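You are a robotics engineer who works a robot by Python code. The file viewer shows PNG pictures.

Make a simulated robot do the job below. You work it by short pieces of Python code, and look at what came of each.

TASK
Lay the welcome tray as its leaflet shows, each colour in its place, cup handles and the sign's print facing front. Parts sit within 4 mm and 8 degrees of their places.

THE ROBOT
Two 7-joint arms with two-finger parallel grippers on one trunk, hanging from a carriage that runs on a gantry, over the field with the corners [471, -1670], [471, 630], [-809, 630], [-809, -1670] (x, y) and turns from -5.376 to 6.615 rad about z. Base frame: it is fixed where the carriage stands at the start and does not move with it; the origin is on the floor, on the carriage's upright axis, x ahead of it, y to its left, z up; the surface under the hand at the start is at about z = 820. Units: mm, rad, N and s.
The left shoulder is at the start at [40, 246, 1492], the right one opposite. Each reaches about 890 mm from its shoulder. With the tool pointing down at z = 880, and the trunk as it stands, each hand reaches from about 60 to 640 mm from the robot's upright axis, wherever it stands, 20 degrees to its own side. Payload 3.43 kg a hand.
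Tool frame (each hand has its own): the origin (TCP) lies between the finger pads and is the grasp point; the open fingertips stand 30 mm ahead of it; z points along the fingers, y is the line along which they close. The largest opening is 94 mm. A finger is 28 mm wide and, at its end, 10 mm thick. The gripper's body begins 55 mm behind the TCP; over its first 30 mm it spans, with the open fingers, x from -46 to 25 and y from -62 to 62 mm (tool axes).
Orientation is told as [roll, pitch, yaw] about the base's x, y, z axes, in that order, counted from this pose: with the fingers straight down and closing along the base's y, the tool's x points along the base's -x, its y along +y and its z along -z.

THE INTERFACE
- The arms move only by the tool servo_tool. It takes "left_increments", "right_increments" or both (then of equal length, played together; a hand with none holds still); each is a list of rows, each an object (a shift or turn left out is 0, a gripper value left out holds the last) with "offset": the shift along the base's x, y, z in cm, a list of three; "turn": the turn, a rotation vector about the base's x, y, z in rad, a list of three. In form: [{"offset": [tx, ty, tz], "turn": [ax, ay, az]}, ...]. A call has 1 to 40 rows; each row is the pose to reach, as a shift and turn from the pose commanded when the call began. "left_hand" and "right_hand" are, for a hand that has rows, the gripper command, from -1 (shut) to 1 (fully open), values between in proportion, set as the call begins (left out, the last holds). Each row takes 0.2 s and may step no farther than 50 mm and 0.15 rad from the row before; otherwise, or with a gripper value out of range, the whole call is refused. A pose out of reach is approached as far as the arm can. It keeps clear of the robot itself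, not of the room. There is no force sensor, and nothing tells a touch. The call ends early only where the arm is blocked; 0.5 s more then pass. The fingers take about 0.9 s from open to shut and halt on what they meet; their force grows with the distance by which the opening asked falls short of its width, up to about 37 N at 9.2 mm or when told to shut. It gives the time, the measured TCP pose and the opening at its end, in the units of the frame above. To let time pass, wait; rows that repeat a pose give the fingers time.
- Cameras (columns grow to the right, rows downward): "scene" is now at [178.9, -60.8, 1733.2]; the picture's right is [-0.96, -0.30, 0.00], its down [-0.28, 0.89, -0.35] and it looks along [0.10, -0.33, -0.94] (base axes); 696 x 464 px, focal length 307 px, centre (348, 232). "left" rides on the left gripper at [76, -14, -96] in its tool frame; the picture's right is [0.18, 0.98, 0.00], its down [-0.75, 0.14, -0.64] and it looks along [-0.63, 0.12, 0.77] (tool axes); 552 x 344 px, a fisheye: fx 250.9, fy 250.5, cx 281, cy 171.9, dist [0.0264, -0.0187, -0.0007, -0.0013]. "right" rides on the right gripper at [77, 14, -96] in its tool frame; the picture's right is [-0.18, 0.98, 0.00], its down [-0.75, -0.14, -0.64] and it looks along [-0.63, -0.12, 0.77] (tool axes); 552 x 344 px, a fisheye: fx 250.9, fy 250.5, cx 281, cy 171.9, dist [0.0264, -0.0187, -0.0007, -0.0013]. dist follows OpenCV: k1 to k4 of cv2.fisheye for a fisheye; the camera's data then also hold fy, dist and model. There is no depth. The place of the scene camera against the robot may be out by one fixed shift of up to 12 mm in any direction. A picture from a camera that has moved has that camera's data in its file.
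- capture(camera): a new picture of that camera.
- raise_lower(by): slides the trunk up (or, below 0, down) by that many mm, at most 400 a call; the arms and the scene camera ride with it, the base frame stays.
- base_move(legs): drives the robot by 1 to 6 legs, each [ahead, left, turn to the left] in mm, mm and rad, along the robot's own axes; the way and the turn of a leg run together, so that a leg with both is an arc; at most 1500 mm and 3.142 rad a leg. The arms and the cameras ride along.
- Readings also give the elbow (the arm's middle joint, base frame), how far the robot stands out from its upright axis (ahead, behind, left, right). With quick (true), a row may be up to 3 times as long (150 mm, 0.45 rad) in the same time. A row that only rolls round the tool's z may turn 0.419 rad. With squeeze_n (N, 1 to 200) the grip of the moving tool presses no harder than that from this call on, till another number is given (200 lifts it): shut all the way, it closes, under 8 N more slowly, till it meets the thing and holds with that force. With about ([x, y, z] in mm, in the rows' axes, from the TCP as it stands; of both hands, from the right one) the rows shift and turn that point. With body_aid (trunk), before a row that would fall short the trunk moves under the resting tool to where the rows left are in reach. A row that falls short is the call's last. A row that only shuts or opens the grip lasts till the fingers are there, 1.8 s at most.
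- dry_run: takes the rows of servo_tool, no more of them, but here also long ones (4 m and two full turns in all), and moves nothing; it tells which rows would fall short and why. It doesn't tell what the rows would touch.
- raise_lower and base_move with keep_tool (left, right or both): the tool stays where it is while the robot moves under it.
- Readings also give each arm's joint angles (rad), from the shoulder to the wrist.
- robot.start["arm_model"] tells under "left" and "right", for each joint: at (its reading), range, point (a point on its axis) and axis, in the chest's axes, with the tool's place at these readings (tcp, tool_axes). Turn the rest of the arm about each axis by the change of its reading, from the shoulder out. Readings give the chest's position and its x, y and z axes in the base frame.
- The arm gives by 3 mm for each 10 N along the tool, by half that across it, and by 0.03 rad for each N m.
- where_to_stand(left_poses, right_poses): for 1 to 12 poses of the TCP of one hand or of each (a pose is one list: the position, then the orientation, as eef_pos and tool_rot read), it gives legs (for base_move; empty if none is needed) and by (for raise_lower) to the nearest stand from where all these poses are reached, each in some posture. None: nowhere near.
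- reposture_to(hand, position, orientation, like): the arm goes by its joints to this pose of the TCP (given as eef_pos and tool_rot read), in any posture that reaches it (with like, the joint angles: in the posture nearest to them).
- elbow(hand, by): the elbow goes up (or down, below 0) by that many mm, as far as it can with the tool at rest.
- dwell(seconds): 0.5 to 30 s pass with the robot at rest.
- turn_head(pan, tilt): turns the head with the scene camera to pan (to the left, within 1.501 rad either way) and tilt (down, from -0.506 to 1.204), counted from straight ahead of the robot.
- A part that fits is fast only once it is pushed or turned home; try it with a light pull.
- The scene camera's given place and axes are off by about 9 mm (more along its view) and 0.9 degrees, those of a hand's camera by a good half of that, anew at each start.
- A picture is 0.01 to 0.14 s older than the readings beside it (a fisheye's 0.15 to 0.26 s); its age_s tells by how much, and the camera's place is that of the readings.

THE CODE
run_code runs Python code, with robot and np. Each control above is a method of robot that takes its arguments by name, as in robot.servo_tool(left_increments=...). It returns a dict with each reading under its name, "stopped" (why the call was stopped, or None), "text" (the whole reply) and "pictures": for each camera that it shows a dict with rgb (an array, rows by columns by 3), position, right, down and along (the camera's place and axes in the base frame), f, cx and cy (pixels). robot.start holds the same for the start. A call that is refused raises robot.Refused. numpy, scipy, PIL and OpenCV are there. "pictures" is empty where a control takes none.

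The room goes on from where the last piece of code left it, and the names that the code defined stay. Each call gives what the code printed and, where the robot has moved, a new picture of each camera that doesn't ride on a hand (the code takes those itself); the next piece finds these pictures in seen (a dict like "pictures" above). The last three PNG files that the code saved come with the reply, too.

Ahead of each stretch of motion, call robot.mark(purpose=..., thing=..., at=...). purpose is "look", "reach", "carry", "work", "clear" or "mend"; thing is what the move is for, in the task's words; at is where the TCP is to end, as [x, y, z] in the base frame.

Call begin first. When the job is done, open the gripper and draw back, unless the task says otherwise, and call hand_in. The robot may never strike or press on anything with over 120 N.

Request:
begin()

```text
The code runs in /workdir/runs/start0.
time: 0.0
left_eef_pos: [319.0, -36.2, 1163.3]
left_tool_rot: [0.0, -0.001, -0.002]
left_finger_gap: 94.1
left_joint angles: [2.025, -0.129, -2.182, 2.005, -0.794, 0.157, -2.656]
left_elbow: [350.2, 176.1, 1619.4]
right_eef_pos: [313.6, -417.4, 1081.6]
right_tool_rot: [0.0, -0.001, -0.002]
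right_finger_gap: 94.0
right_joint angles: [-0.939, 1.936, 0.241, 2.11, -0.827, -0.155, 2.267]
right_elbow: [158.8, -559.4, 1543.9]
trunk travel left (down, up): [-725.0, 56.0]
robot x, y, heading: [1.2, -4.3, 0.003]
stands out: [422.0, 94.0, 310.0, 642.0]
chest position: [0.7, -0.6, 1491.6]
chest axes: [[1.0, 0.0, 0.0], [0.0, 1.0, 0.0], [0.0, 0.0, 1.0]]
head pan, tilt: [-1.271, 1.213]
at 0 s; pictures: scene
```

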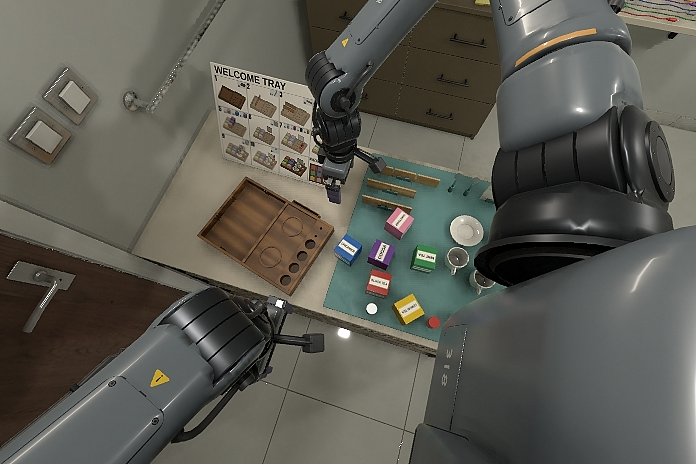

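```python
from PIL import Image
import cv2, json
print(robot.start.keys())
print(robot.start['text'] if 'text' in robot.start else '')
print(robot.start['arm_model'])
P={}
for c in ['scene','left','right']:
    r=robot.capture(camera=c)
    p=r['pictures'][c]; P[c]=p
    print(c,{k:v for k,v in p.items() if k!='rgb'})
    im=Image.fromarray(p['rgb']); im.resize((im.width*2,im.height*2),Image.LANCZOS).save(c+'.png')
```

```text
dict_keys(['stopped', 'text', 'time', 'left_eef_pos', 'left_tool_rot', 'left_finger_gap', 'left_joint angles', 'left_elbow', 'right_eef_pos', 'right_tool_rot', 'right_finger_gap', 'right_joint angles', 'right_elbow', 'trunk travel left (down, up)', 'robot x, y, heading', 'stands out', 'chest position', 'chest axes', 'head pan, tilt', 'pictures', 'arm_model'])
time: 0.0
left_eef_pos: [319.0, -36.2, 1163.3]
left_tool_rot: [0.0, -0.001, -0.002]
left_finger_gap: 94.1
left_joint angles: [2.025, -0.129, -2.182, 2.005, -0.794, 0.157, -2.656]
left_elbow: [350.2, 176.1, 1619.4]
right_eef_pos: [313.6, -417.4, 1081.6]
right_tool_rot: [0.0, -0.001, -0.002]
right_finger_gap: 94.0
right_joint angles: [-0.939, 1.936, 0.241, 2.11, -0.827, -0.155, 2.267]
right_elbow: [158.8, -559.4, 1543.9]
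trunk travel left (down, up): [-725.0, 56.0]
robot x, y, heading: [1.2, -4.3, 0.003]
stands out: [422.0, 94.0, 310.0, 642.0]
chest position: [0.7, -0.6, 1491.6]
chest axes: [[1.0, 0.0, 0.0], [0.0, 1.0, 0.0], [0.0, 0.0, 1.0]]
head pan, tilt: [-1.271, 1.213]
{'left': {'at': [2.02388, -0.12968, -2.18166, 2.00591, -0.7936, 0.15778, -2.65726], 'range': [[-1.15192, 2.96706], [-0.40143, 2.56563], [-2.56563, 2.56563], [0.03491, 2.51327], [-1.46608, 1.46608], [-2.00713, 2.00713], [-3.00197, 3.00197]], 'point': [[40.0, 173.2, 0.0], [40.0, 246.2, 0.0], [130.6, 233.0, 44.1], [346.9, 177.0, 129.5], [307.9, -30.5, -61.6], [318.7, -36.2, -138.8], [318.7, -36.1, -193.8]], 'axis': [[0.0, -1.0, 0.0], [-0.4378, 0.0, 0.8991], [-0.8915, 0.1294, -0.4341], [0.4253, 0.5688, -0.704], [-0.8741, 0.4597, -0.1567], [0.4654, 0.8851, 0.0002], [0.0002, -0.0003, 1.0]], 'slides': [False, False, False, False, False, False, False], 'tcp': [318.7, -36.1, -328.8], 'tool_axes': [[-1.0, -0.0002, 0.0002], [-0.0002, 1.0, 0.0003], [-0.0002, 0.0003, -1.0]]}, 'right': {'at': [-0.93916, 1.93505, 0.24016, 2.10975, -0.82798, -0.15533, 2.26683], 'range': [[-1.15192, 2.96706], [-0.40143, 2.56563], [-2.56563, 2.56563], [0.03491, 2.51327], [-1.46608, 1.46608], [-2.00713, 2.00713], [-3.00197, 3.00197]], 'point': [[40.0, -173.2, 0.0], [40.0, -246.2, 0.0], [69.2, -341.2, 21.4], [160.9, -560.1, 50.9], [321.8, -427.5, -143.1], [314.1, -418.2, -220.3], [314.1, -418.2, -275.3]], 'axis': [[0.0, -1.0, 0.0], [-0.5904, 0.0, 0.8071], [0.2875, -0.9344, 0.2103], [0.5921, 0.346, 0.7278], [0.6331, -0.7585, -0.1546], [0.7677, 0.6408, 0.0], [0.0001, 0.0, -1.0]], 'slides': [False, False, False, False, False, False, False], 'tcp': [314.1, -418.2, -410.3], 'tool_axes': [[-1.0, 0.0004, -0.0001], [0.0004, 1.0, 0.0], [0.0001, 0.0, -1.0]]}}
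scene {'position': array([ 178.9,  -60.8, 1733.2]), 'right': array([-0.9552, -0.2961,  0.    ]), 'down': array([-0.2773,  0.8947, -0.3501]), 'along': array([ 0.1037, -0.3344, -0.9367]), 'f': 307.2, 'cx': 348.0, 'cy': 232.0, 'age_s': 0.079}
left {'position': array([ 241.3,  -50.3, 1259.1]), 'right': array([-1.850e-01,  9.828e-01,  1.000e-04]), 'down': array([0.7541, 0.1419, 0.6413]), 'along': array([ 0.6302,  0.1187, -0.7673]), 'f': 250.9, 'cx': 281.0, 'cy': 171.9, 'fy': 250.5, 'dist': array([ 0.0264, -0.0187, -0.0007, -0.0013]), 'model': 'fisheye', 'age_s': 0.199}
right {'position': array([ 237. , -403.9, 1177.3]), 'right': array([1.863e-01, 9.825e-01, 4.000e-04]), 'down': array([ 0.7522, -0.1429,  0.6433]), 'along': array([ 0.6321, -0.1195, -0.7656]), 'f': 250.9, 'cx': 281.0, 'cy': 171.9, 'fy': 250.5, 'dist': array([ 0.0264, -0.0187, -0.0007, -0.0013]), 'model': 'fisheye', 'age_s': 0.216}
at 0 s; pictures: scene.png, left.png, right.png
```

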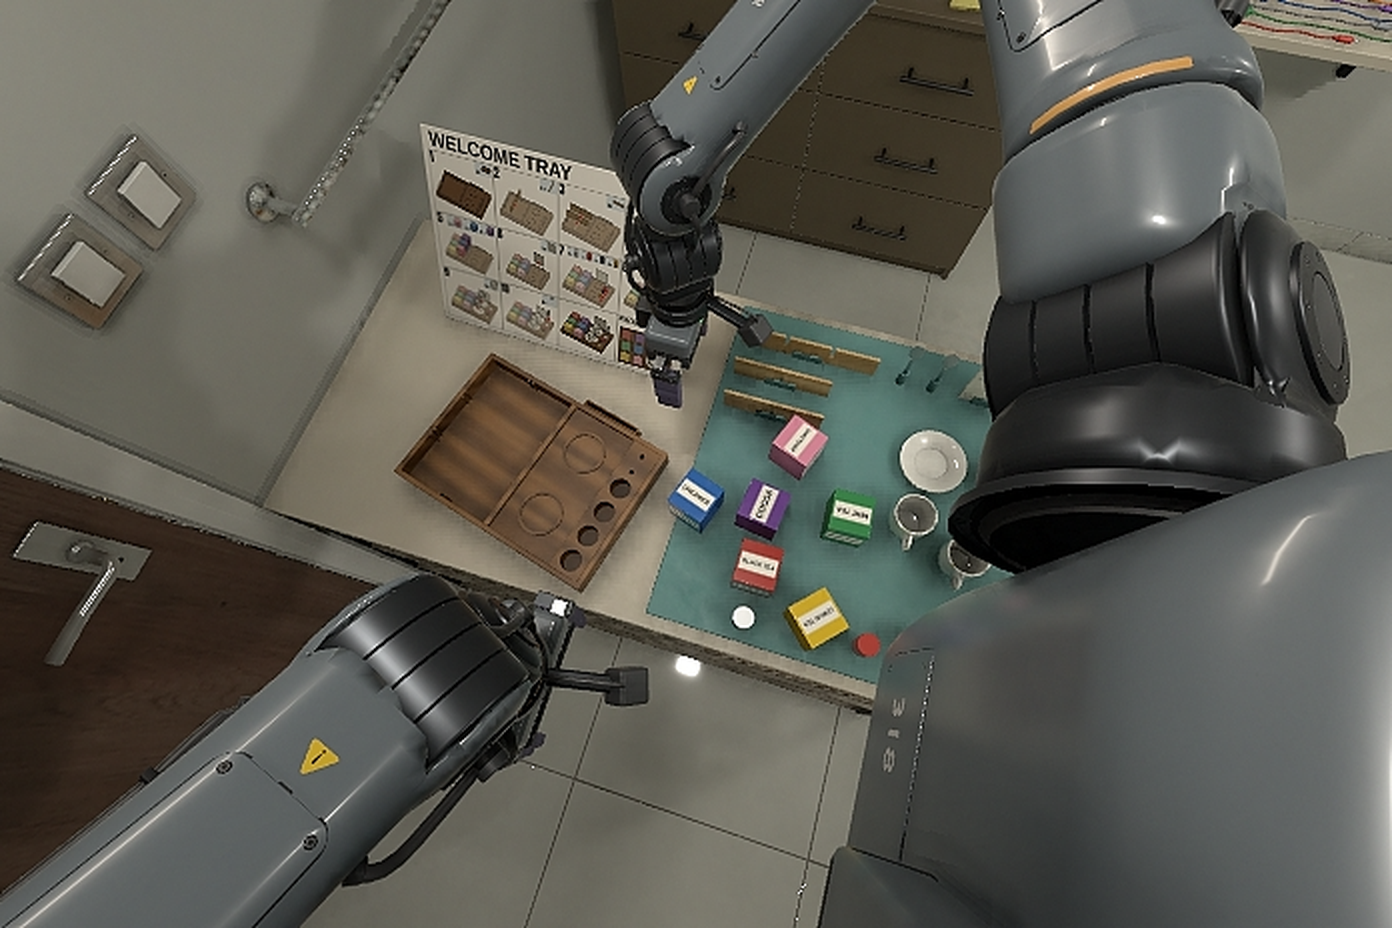

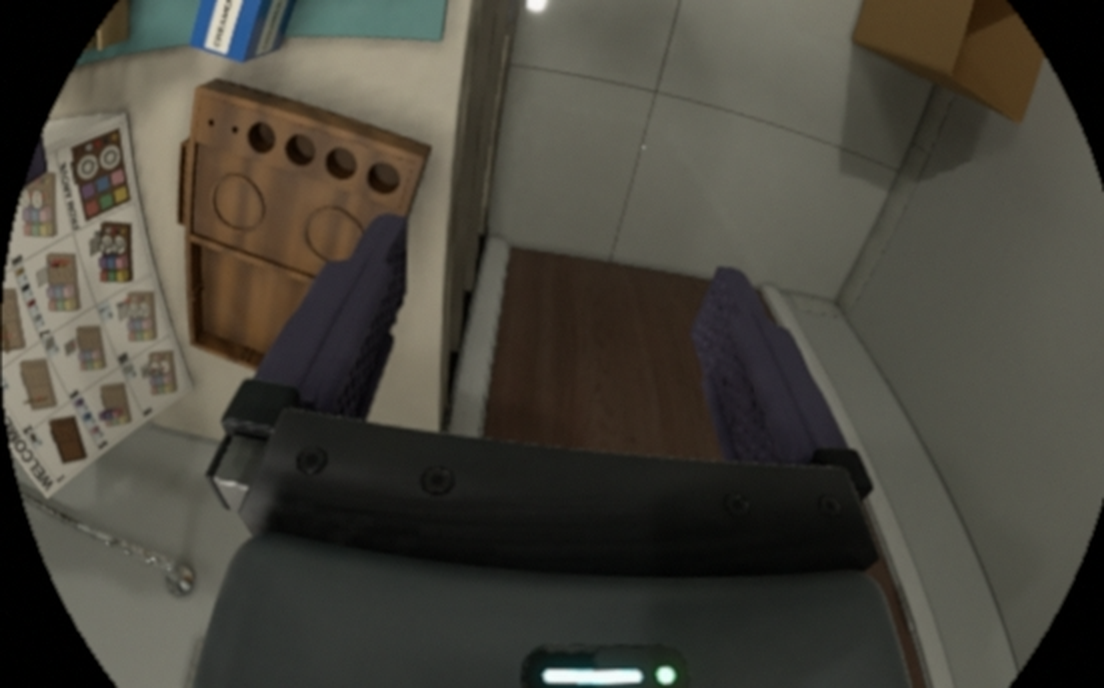

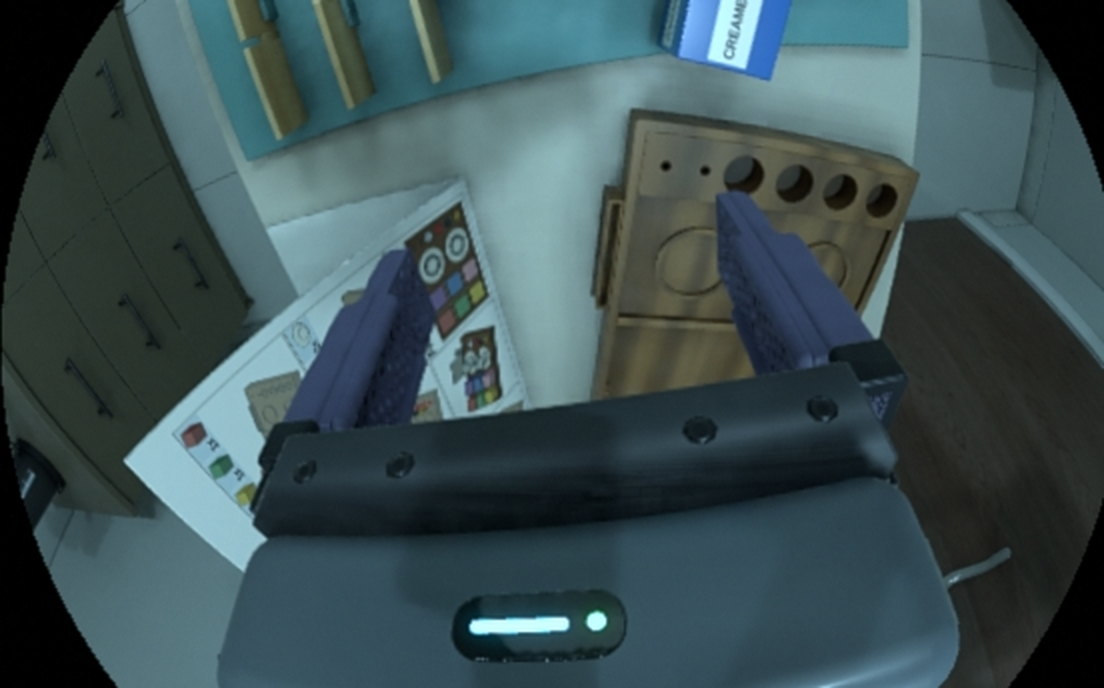

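```python
from scipy.spatial.transform import Rotation as Rot
np.set_printoptions(precision=1,suppress=True,linewidth=150)
def camR(p): return np.array([p['right'],p['down'],p['along']],float)
def proj(p,X):
    X=np.asarray(X,float); sh=X.shape[:-1]
    c=(X.reshape(-1,3)-p['position'])@camR(p).T
    if p.get('model')=='fisheye':
        r=np.hypot(c[:,0],c[:,1]); th=np.arctan2(r,c[:,2]); k=p['dist']
        td=th*(1+k[0]*th**2+k[1]*th**4+k[2]*th**6+k[3]*th**8)
        s=td/np.maximum(r,1e-9)
        u=p['f']*c[:,0]*s+p['cx']; v=p['fy']*c[:,1]*s+p['cy']
        u[th>1.35]=-1e4
    else:
        z=np.where(c[:,2]>1,c[:,2],1e-3)
        u=p['f']*c[:,0]/z+p['cx']; v=p['f']*c[:,1]/z+p['cy']
    return np.stack([u,v],-1).reshape(sh+(2,))
def ray(p,uv):
    u,v=uv
    if p.get('model')=='fisheye':
        x=(u-p['cx'])/p['f']; y=(v-p['cy'])/p['fy']; td=np.hypot(x,y); th=td; k=p['dist']
        for i in range(20): th=td/(1+k[0]*th**2+k[1]*th**4+k[2]*th**6+k[3]*th**8)
        d=np.array([x/td*np.sin(th),y/td*np.sin(th),np.cos(th)])
    else:
        d=np.array([(u-p['cx'])/p['f'],(v-p['cy'])/p['f'],1]); d/=np.linalg.norm(d)
    return d@camR(p)
def onz(p,uv,z):
    d=ray(p,uv); return p['position']+d*(z-p['position'][2])/d[2]
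def tri(obs):
    A=np.zeros((3,3));b=np.zeros(3)
    for p,uv in obs:
        d=ray(p,uv); M=np.eye(3)-np.outer(d,d); A+=M; b+=M@p['position']
    X=np.linalg.solve(A,b)
    return X,[float(np.round(np.linalg.norm(np.cross(X-p['position'],ray(p,uv))),1)) for p,uv in obs]
def warp(p,o,ex,ey,w,h):
    jj,ii=np.meshgrid(np.arange(w),np.arange(h))
    X=np.asarray(o,float)+jj[...,None]*np.asarray(ex,float)+ii[...,None]*np.asarray(ey,float)
    uv=proj(p,X).astype(np.float32)
    return cv2.remap(p['rgb'],uv[...,0],uv[...,1],cv2.INTER_CUBIC)
def top(p,x0,x1,y0,y1,z,s=2,grid=50,name=None):
    # view as a person facing -y : columns = decreasing x, rows = increasing y
    im=warp(p,[x1,y0,z],[-1/s,0,0],[0,1/s,0],int((x1-x0)*s),int((y1-y0)*s)).copy()
    if grid:
        for x in range(int(np.ceil(x0/grid)*grid),int(x1),grid):
            c=int(round((x1-x)*s)); cv2.line(im,(c,0),(c,8),(255,255,0),1); cv2.putText(im,str(x),(c-12,20),0,0.4,(255,255,0),1)
            for y in range(int(np.ceil(y0/grid)*grid),int(y1),grid):
                r=int(round((y-y0)*s)); cv2.drawMarker(im,(c,r),(255,255,0),cv2.MARKER_CROSS,5,1)
        for y in range(int(np.ceil(y0/grid)*grid),int(y1),grid):
            r=int(round((y-y0)*s)); cv2.putText(im,str(y),(0,r+4),0,0.4,(255,255,0),1)
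    if name: Image.fromarray(im).save(name)
    return im
def crop(p,u0,v0,u1,v1,s,name):
    im=Image.fromarray(p['rgb'][v0:v1,u0:u1]); im=im.resize((im.width*s,im.height*s),Image.LANCZOS); im.save(name)
top(P['scene'],-400,850,-750,0,820,s=1.2,name='top.png')
crop(P['scene'],200,55,345,195,8,'leaf.png')
crop(P['scene'],320,150,510,345,6,'parts.png')
for uv in [(210,62),(222,158),(322,186)]: print(onz(P['scene'],uv,820))
```

```text
[1022.4 -916.9  820. ]
[ 781.3 -519.9  820. ]
[ 412.4 -518.6  820. ]
at 0 s; pictures: top.png, leaf.png, parts.png
```

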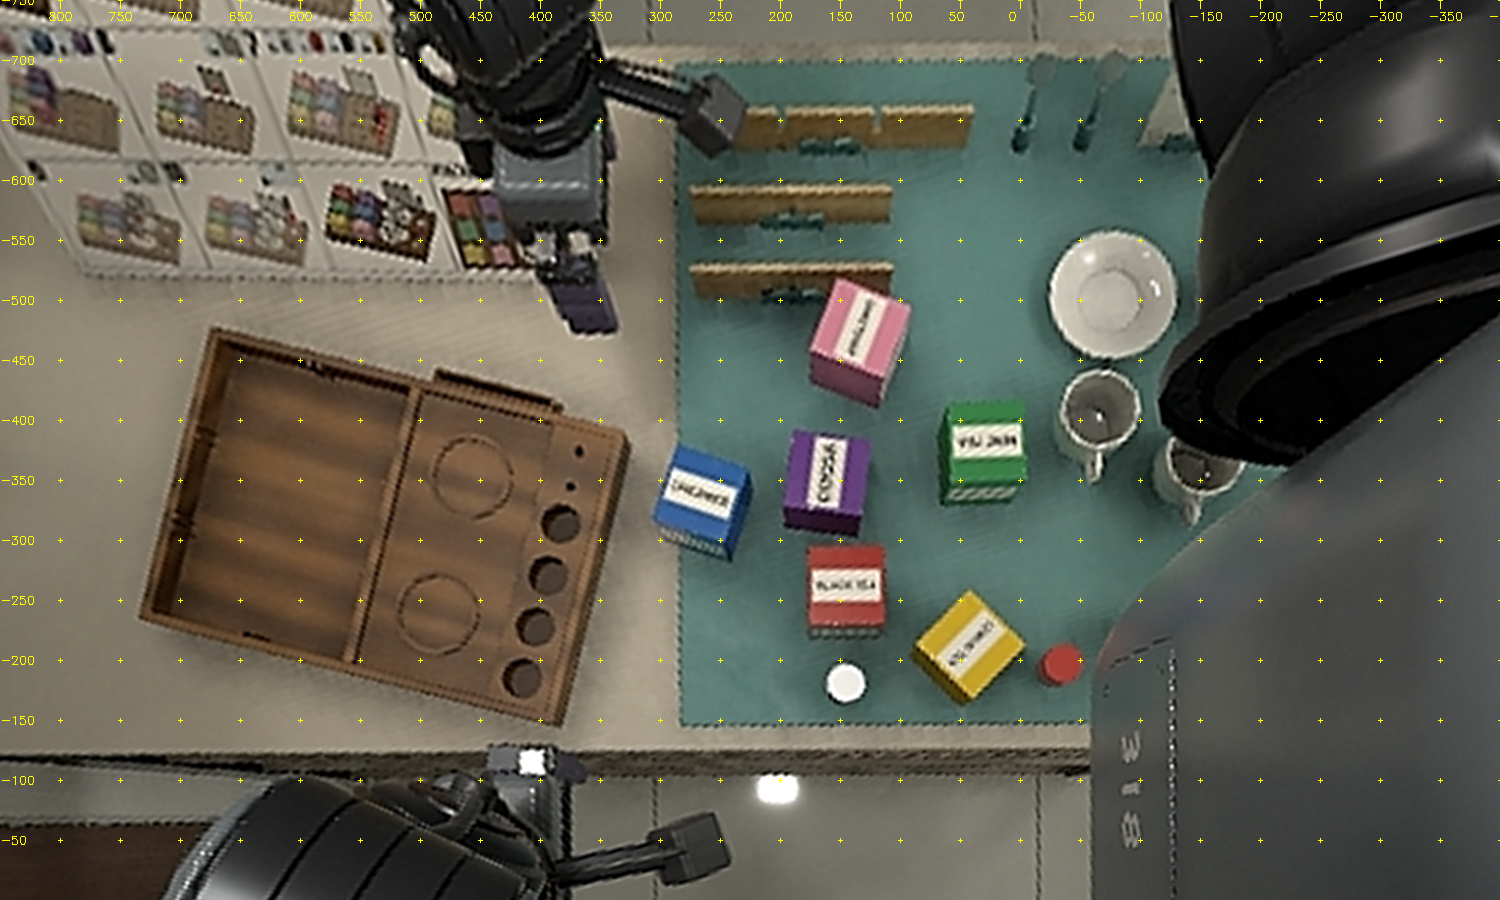

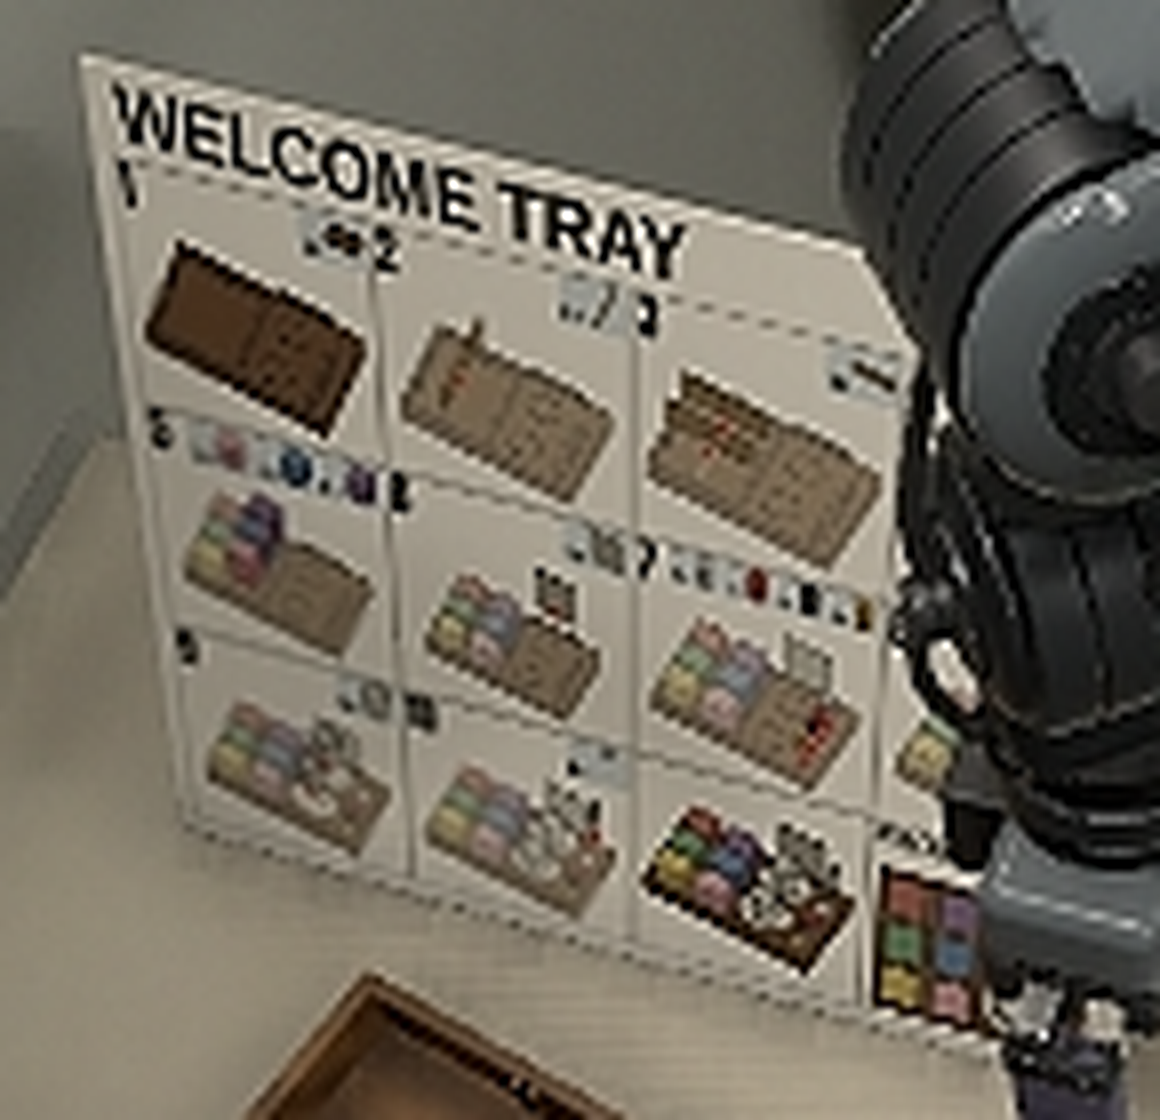

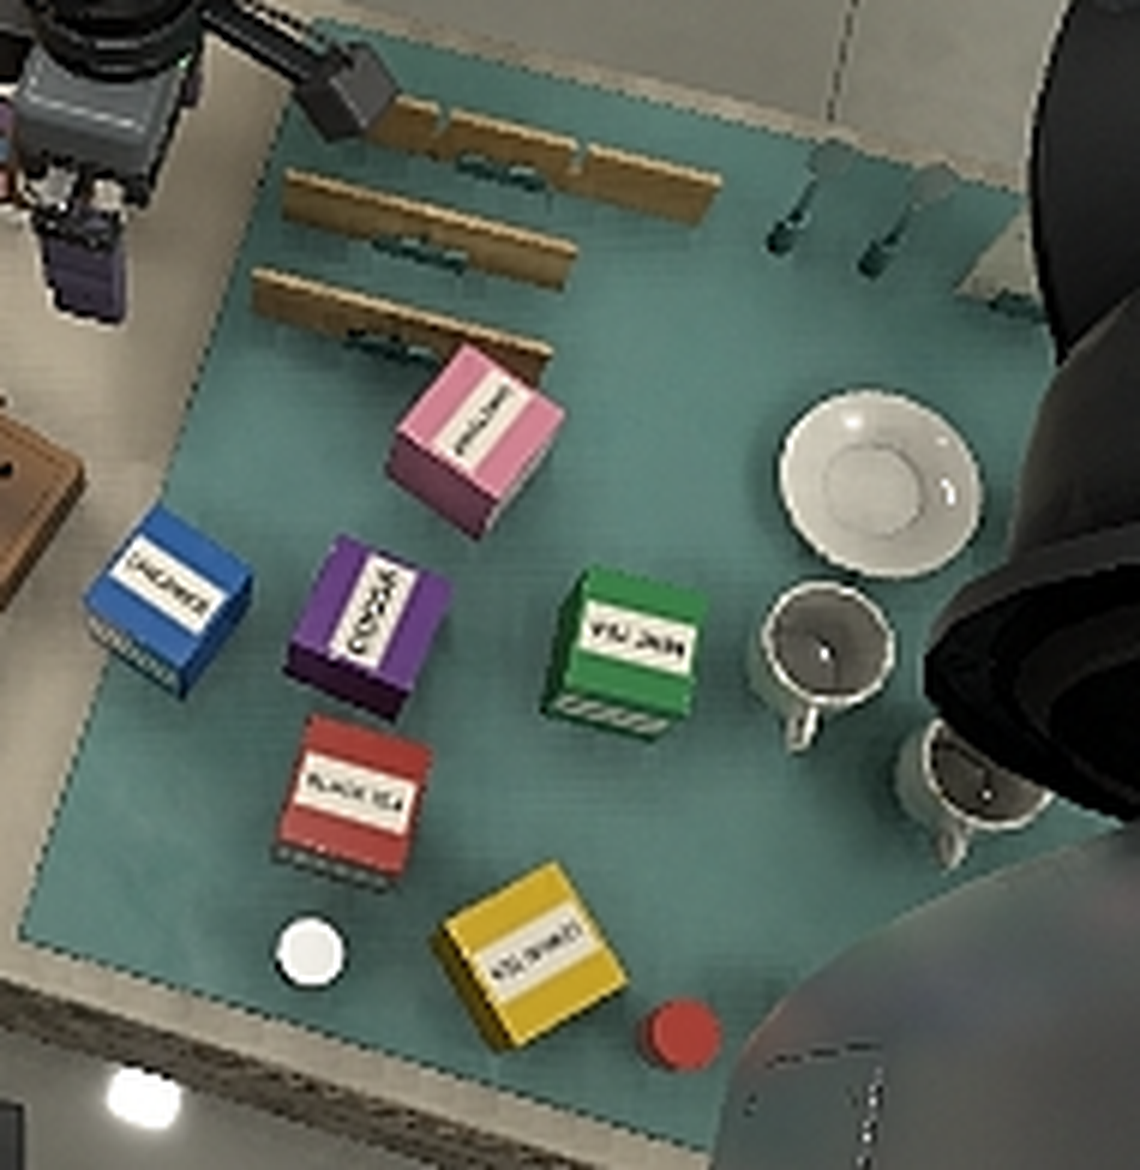

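```python
S,L,R=P['scene'],P['left'],P['right']
TL=tri([(S,(210,61.8)),(L,(24,247))]);print('TL',TL)
BL=tri([(S,(222.5,158.5)),(L,(95.5,194))]);print('BL',BL)
BR=tri([(R,(232,90)),(L,(63,56.5))]);print('BR',BR)
print('TR ray', onz(R,(62,231),TL[0][2]))
print('rail mount',tri([(S,(131,101)),(L,(90,289))]))
print('table corners',onz(S,(132,252),820),onz(S,(209,108),820))
print('tray corners',tri([(S,(334,228.5)),(L,(100,42)),(R,(316,55))]),tri([(S,(291,295)),(L,(215,73.5)),(R,(459,86))]))
print('holes',tri([(S,(320.5,228.5)),(L,(105.5,61.5)),(R,(332.5,83))]),tri([(S,(285,280)),(L,(191.5,89)),(R,(440.5,100))]))
tl,bl,br=TL[0],BL[0],BR[0]
ex=(br-bl)/np.linalg.norm(br-bl); ey=(bl-tl); H=np.linalg.norm(ey); ey/=H; W=np.linalg.norm(br-bl);print(W,H)
s=3
for n,p in [('l',L),('r',R)]:
    Image.fromarray(warp(p,tl-15*ex-15*ey,ex/s,ey/s,int((W+30)*s),int((H+30)*s))).save('leaf_'+n+'.png')
```

```text
TL (array([ 789.6, -676.5, 1075.6]), [3.2, 3.2])
BL (array([ 770.5, -508.4,  836.3]), [3.1, 3.1])
BR (array([ 361.7, -501.6,  825.1]), [4.3, 4.3])
TR ray [ 356.4 -651.5 1075.6]
rail mount (array([ 937.4, -487.3, 1068.5]), [2.0, 2.0])
table corners [ 899.6 -125.5  820. ] [ 922.7 -705.5  820. ]
tray corners (array([ 327.1, -374. ,  843.7]), [5.4, 9.0, 4.2]) (array([ 383.7, -142.2,  844.2]), [7.9, 5.2, 4.4])
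holes (array([ 365.4, -357.5,  853.1]), [6.0, 7.7, 2.6]) (array([ 411.8, -179.1,  849.1]), [4.4, 6.7, 2.4])
409.0162580977354 293.0064177670157
at 0 s; pictures: leaf_l.png, leaf_r.png
```

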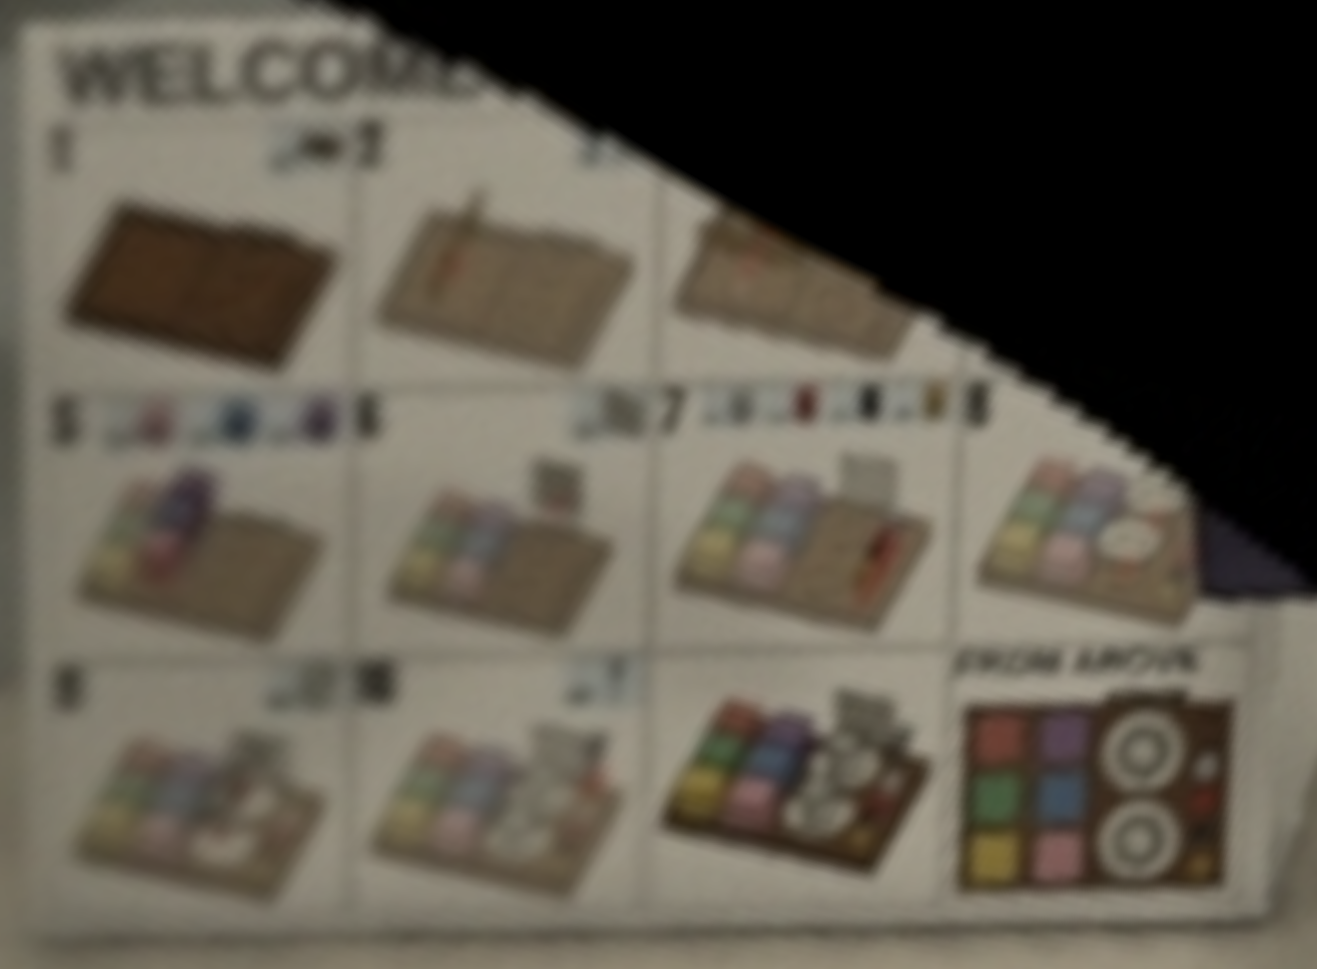

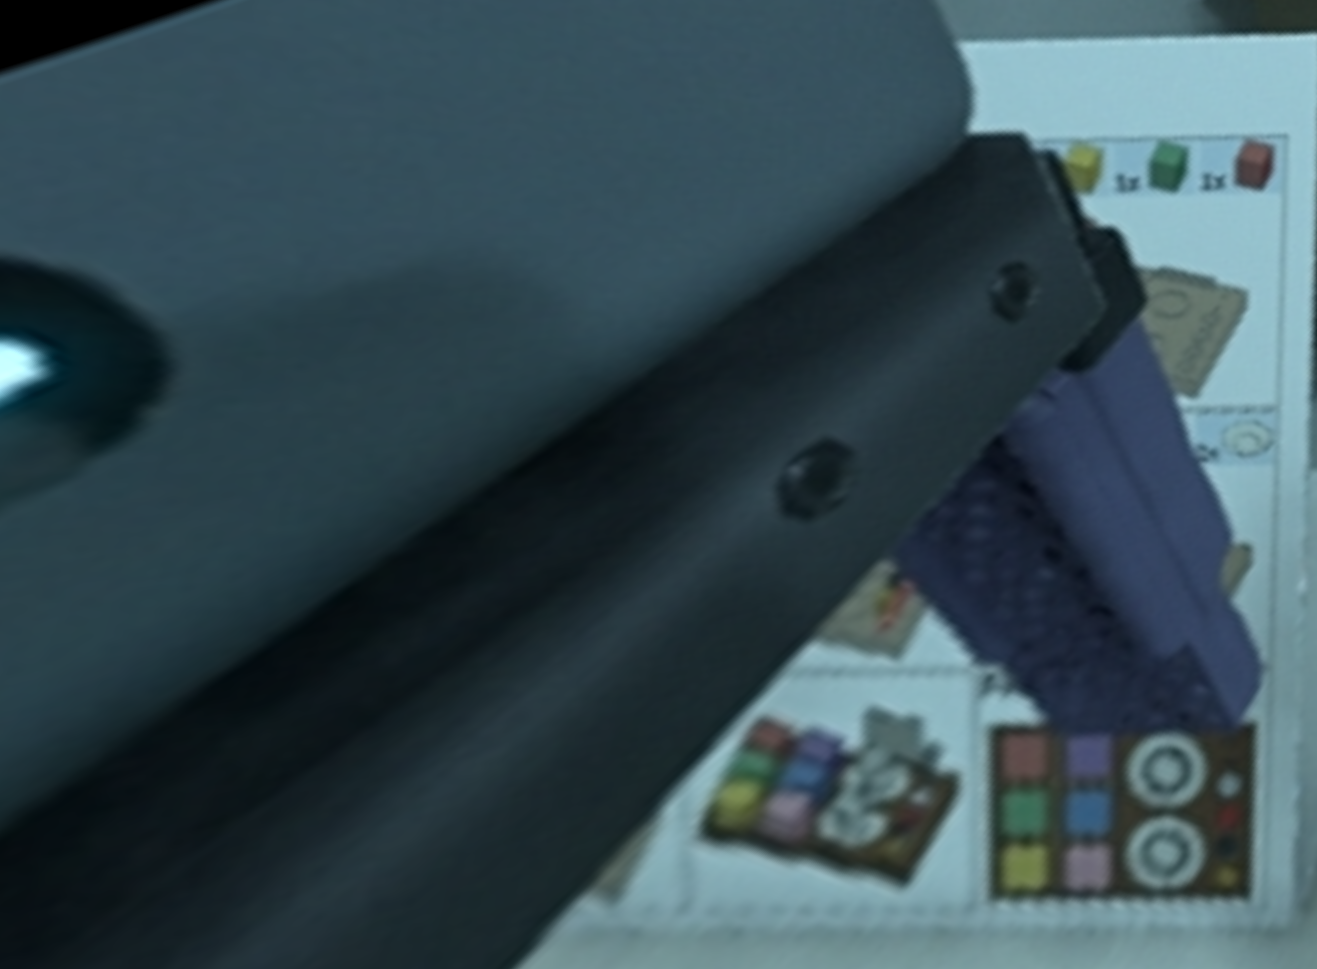

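```python
robot.mark(purpose="look",thing="parts on the table",at=[197,-254,1163])
r=robot.base_move(legs=[[0,0,-0.8]])
print(r['text'])
S1=robot.capture(camera='scene')['pictures']['scene']
L1=robot.capture(camera='left')['pictures']['left']
R1=robot.capture(camera='right')['pictures']['right']
def save2(p,name,s=2):
    im=Image.fromarray(p['rgb']); im.resize((im.width*s,im.height*s),Image.LANCZOS).save(name)
save2(S1,'scene.png');save2(L1,'left.png');save2(R1,'right.png')
```

```text
time: 2.4
left_eef_pos: [195.2, -255.2, 1163.9]
left_tool_rot: [0.002, 0.002, -0.804]
left_finger_gap: 94.1
left_joint angles: [2.025, -0.131, -2.182, 2.005, -0.794, 0.159, -2.656]
left_elbow: [368.4, -128.5, 1624.1]
right_eef_pos: [-82.9, -517.7, 1082.7]
right_tool_rot: [0.0, 0.0, -0.803]
right_finger_gap: 94.0
right_joint angles: [-0.937, 1.934, 0.239, 2.11, -0.827, -0.155, 2.265]
right_elbow: [-292.9, -504.0, 1542.0]
trunk travel left (down, up): [-725.0, 56.0]
robot x, y, heading: [-0.6, -3.1, -0.805]
stands out: [422.0, 94.0, 310.0, 642.0]
chest position: [0.5, -0.6, 1491.6]
chest axes: [[0.6948, -0.7192, -0.0001], [0.7192, 0.6948, -0.0002], [0.0002, 0.0, 1.0]]
head pan, tilt: [-1.271, 1.213]
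at 2 s; pictures: scene, scene.png, left.png, right.png
```

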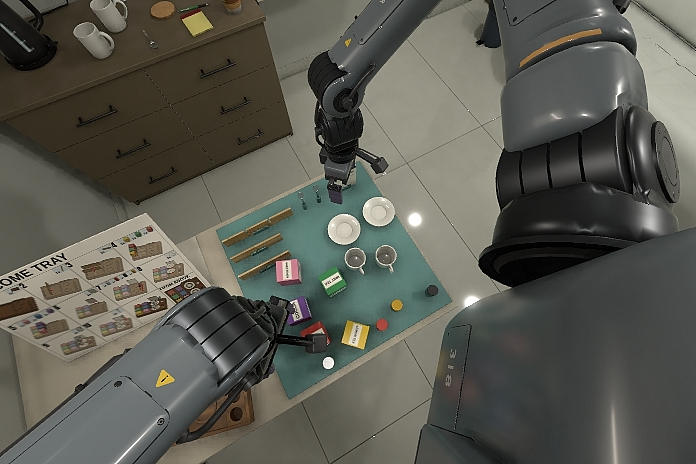

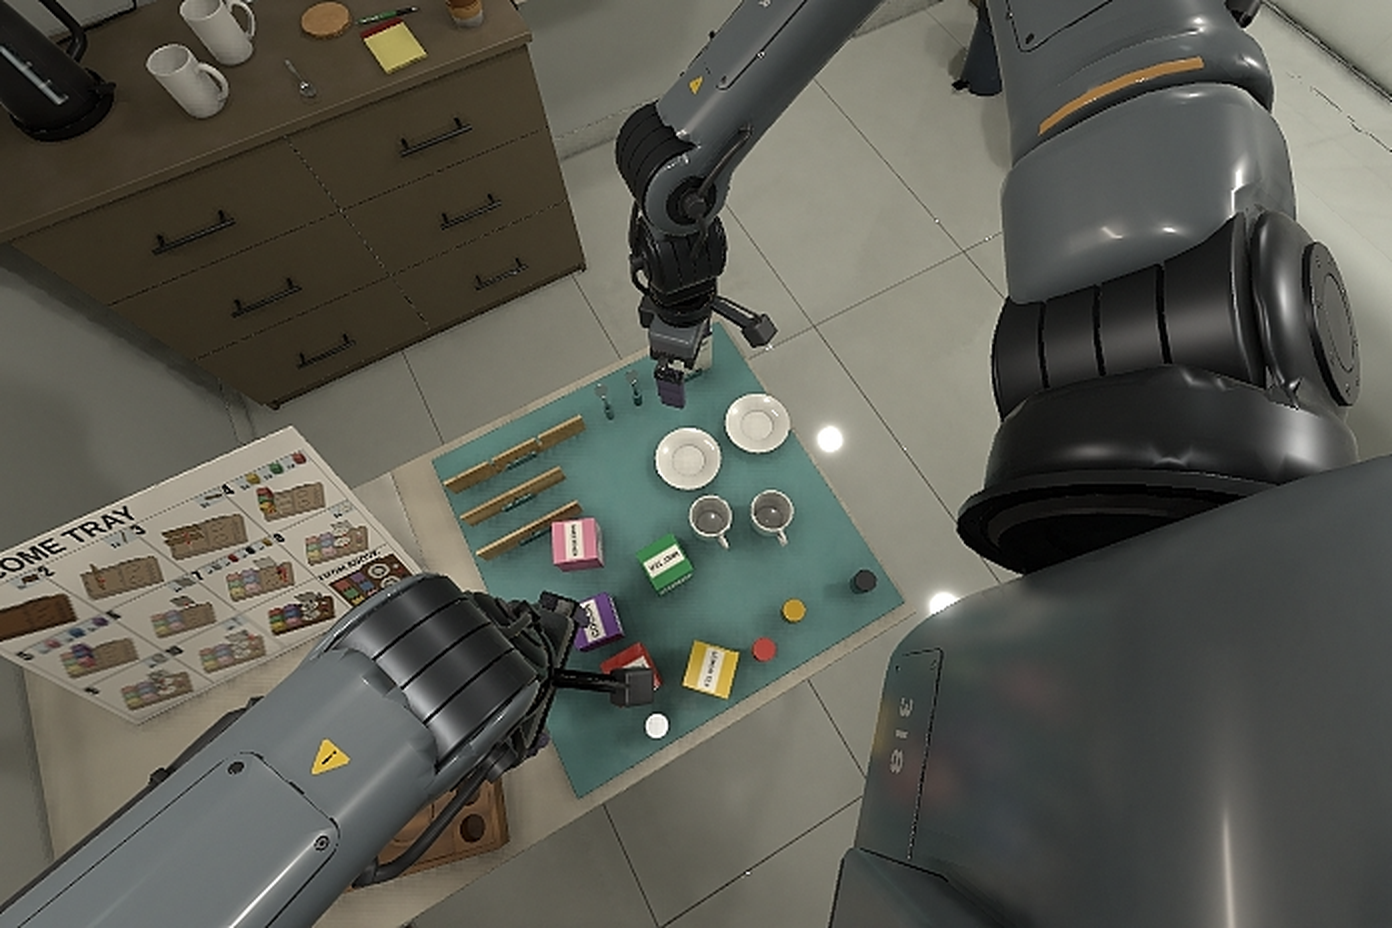

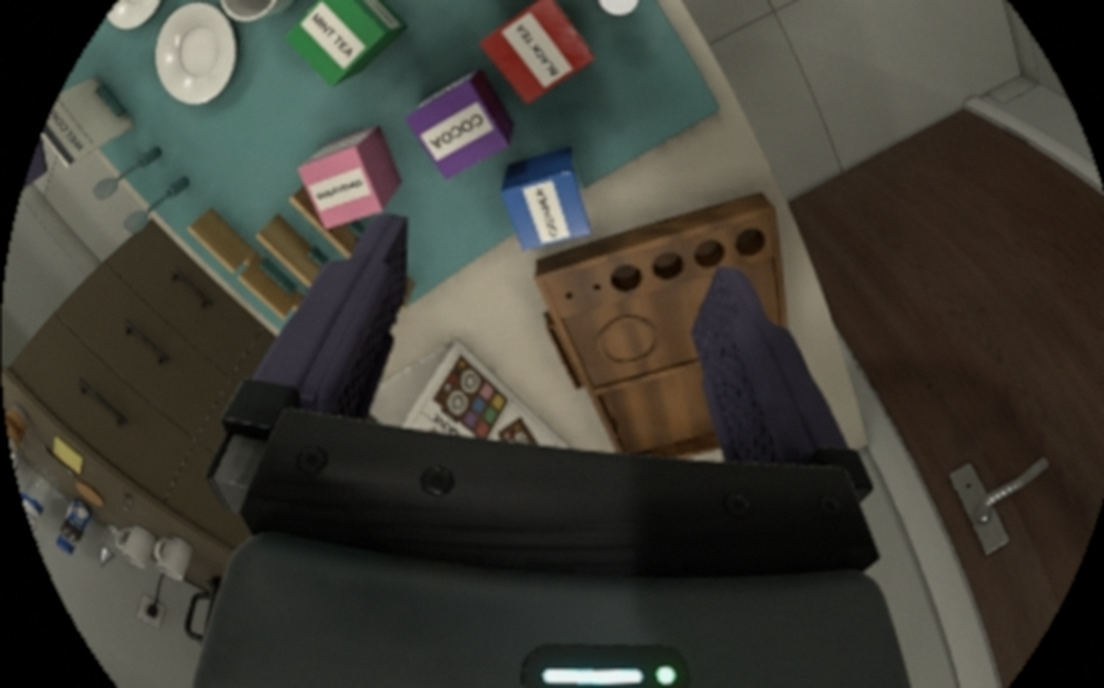

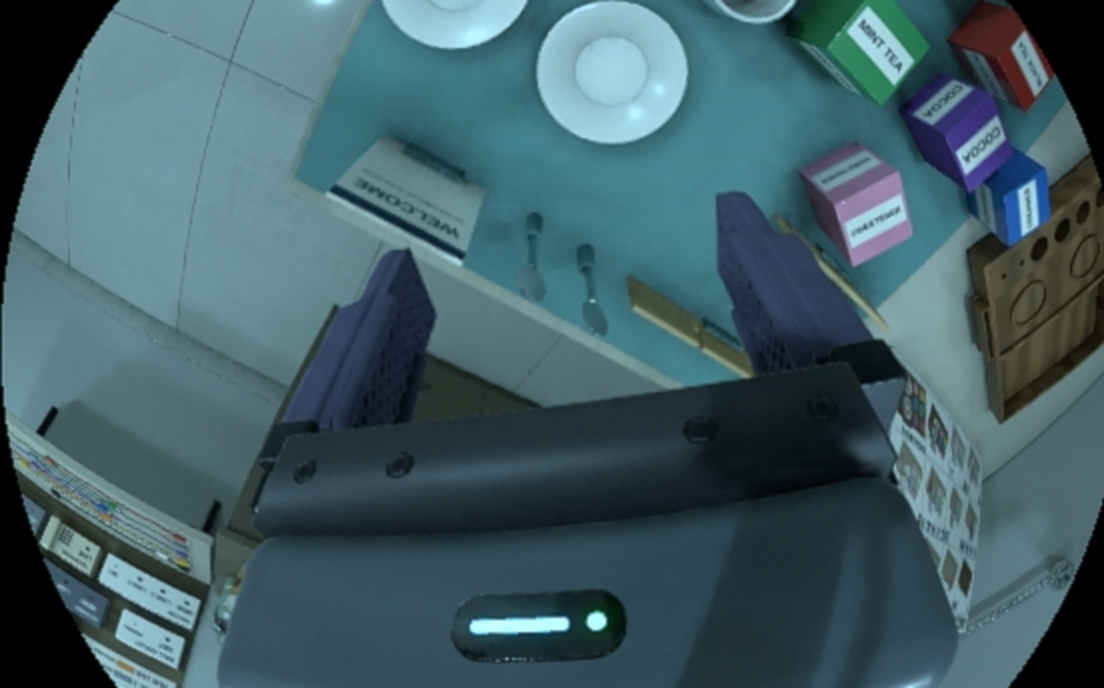

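```python
top(S1,-300,350,-760,-100,820,s=2,name='top.png')
Image.fromarray(warp(S1,tl-15*ex-15*ey,ex/3,ey/3,int((W+50)*3),int((H+30)*3))).save('leaf.png')
crop(R1,150,40,400,200,6,'c.png')
```

```text
at 2 s; pictures: top.png, leaf.png, c.png
```

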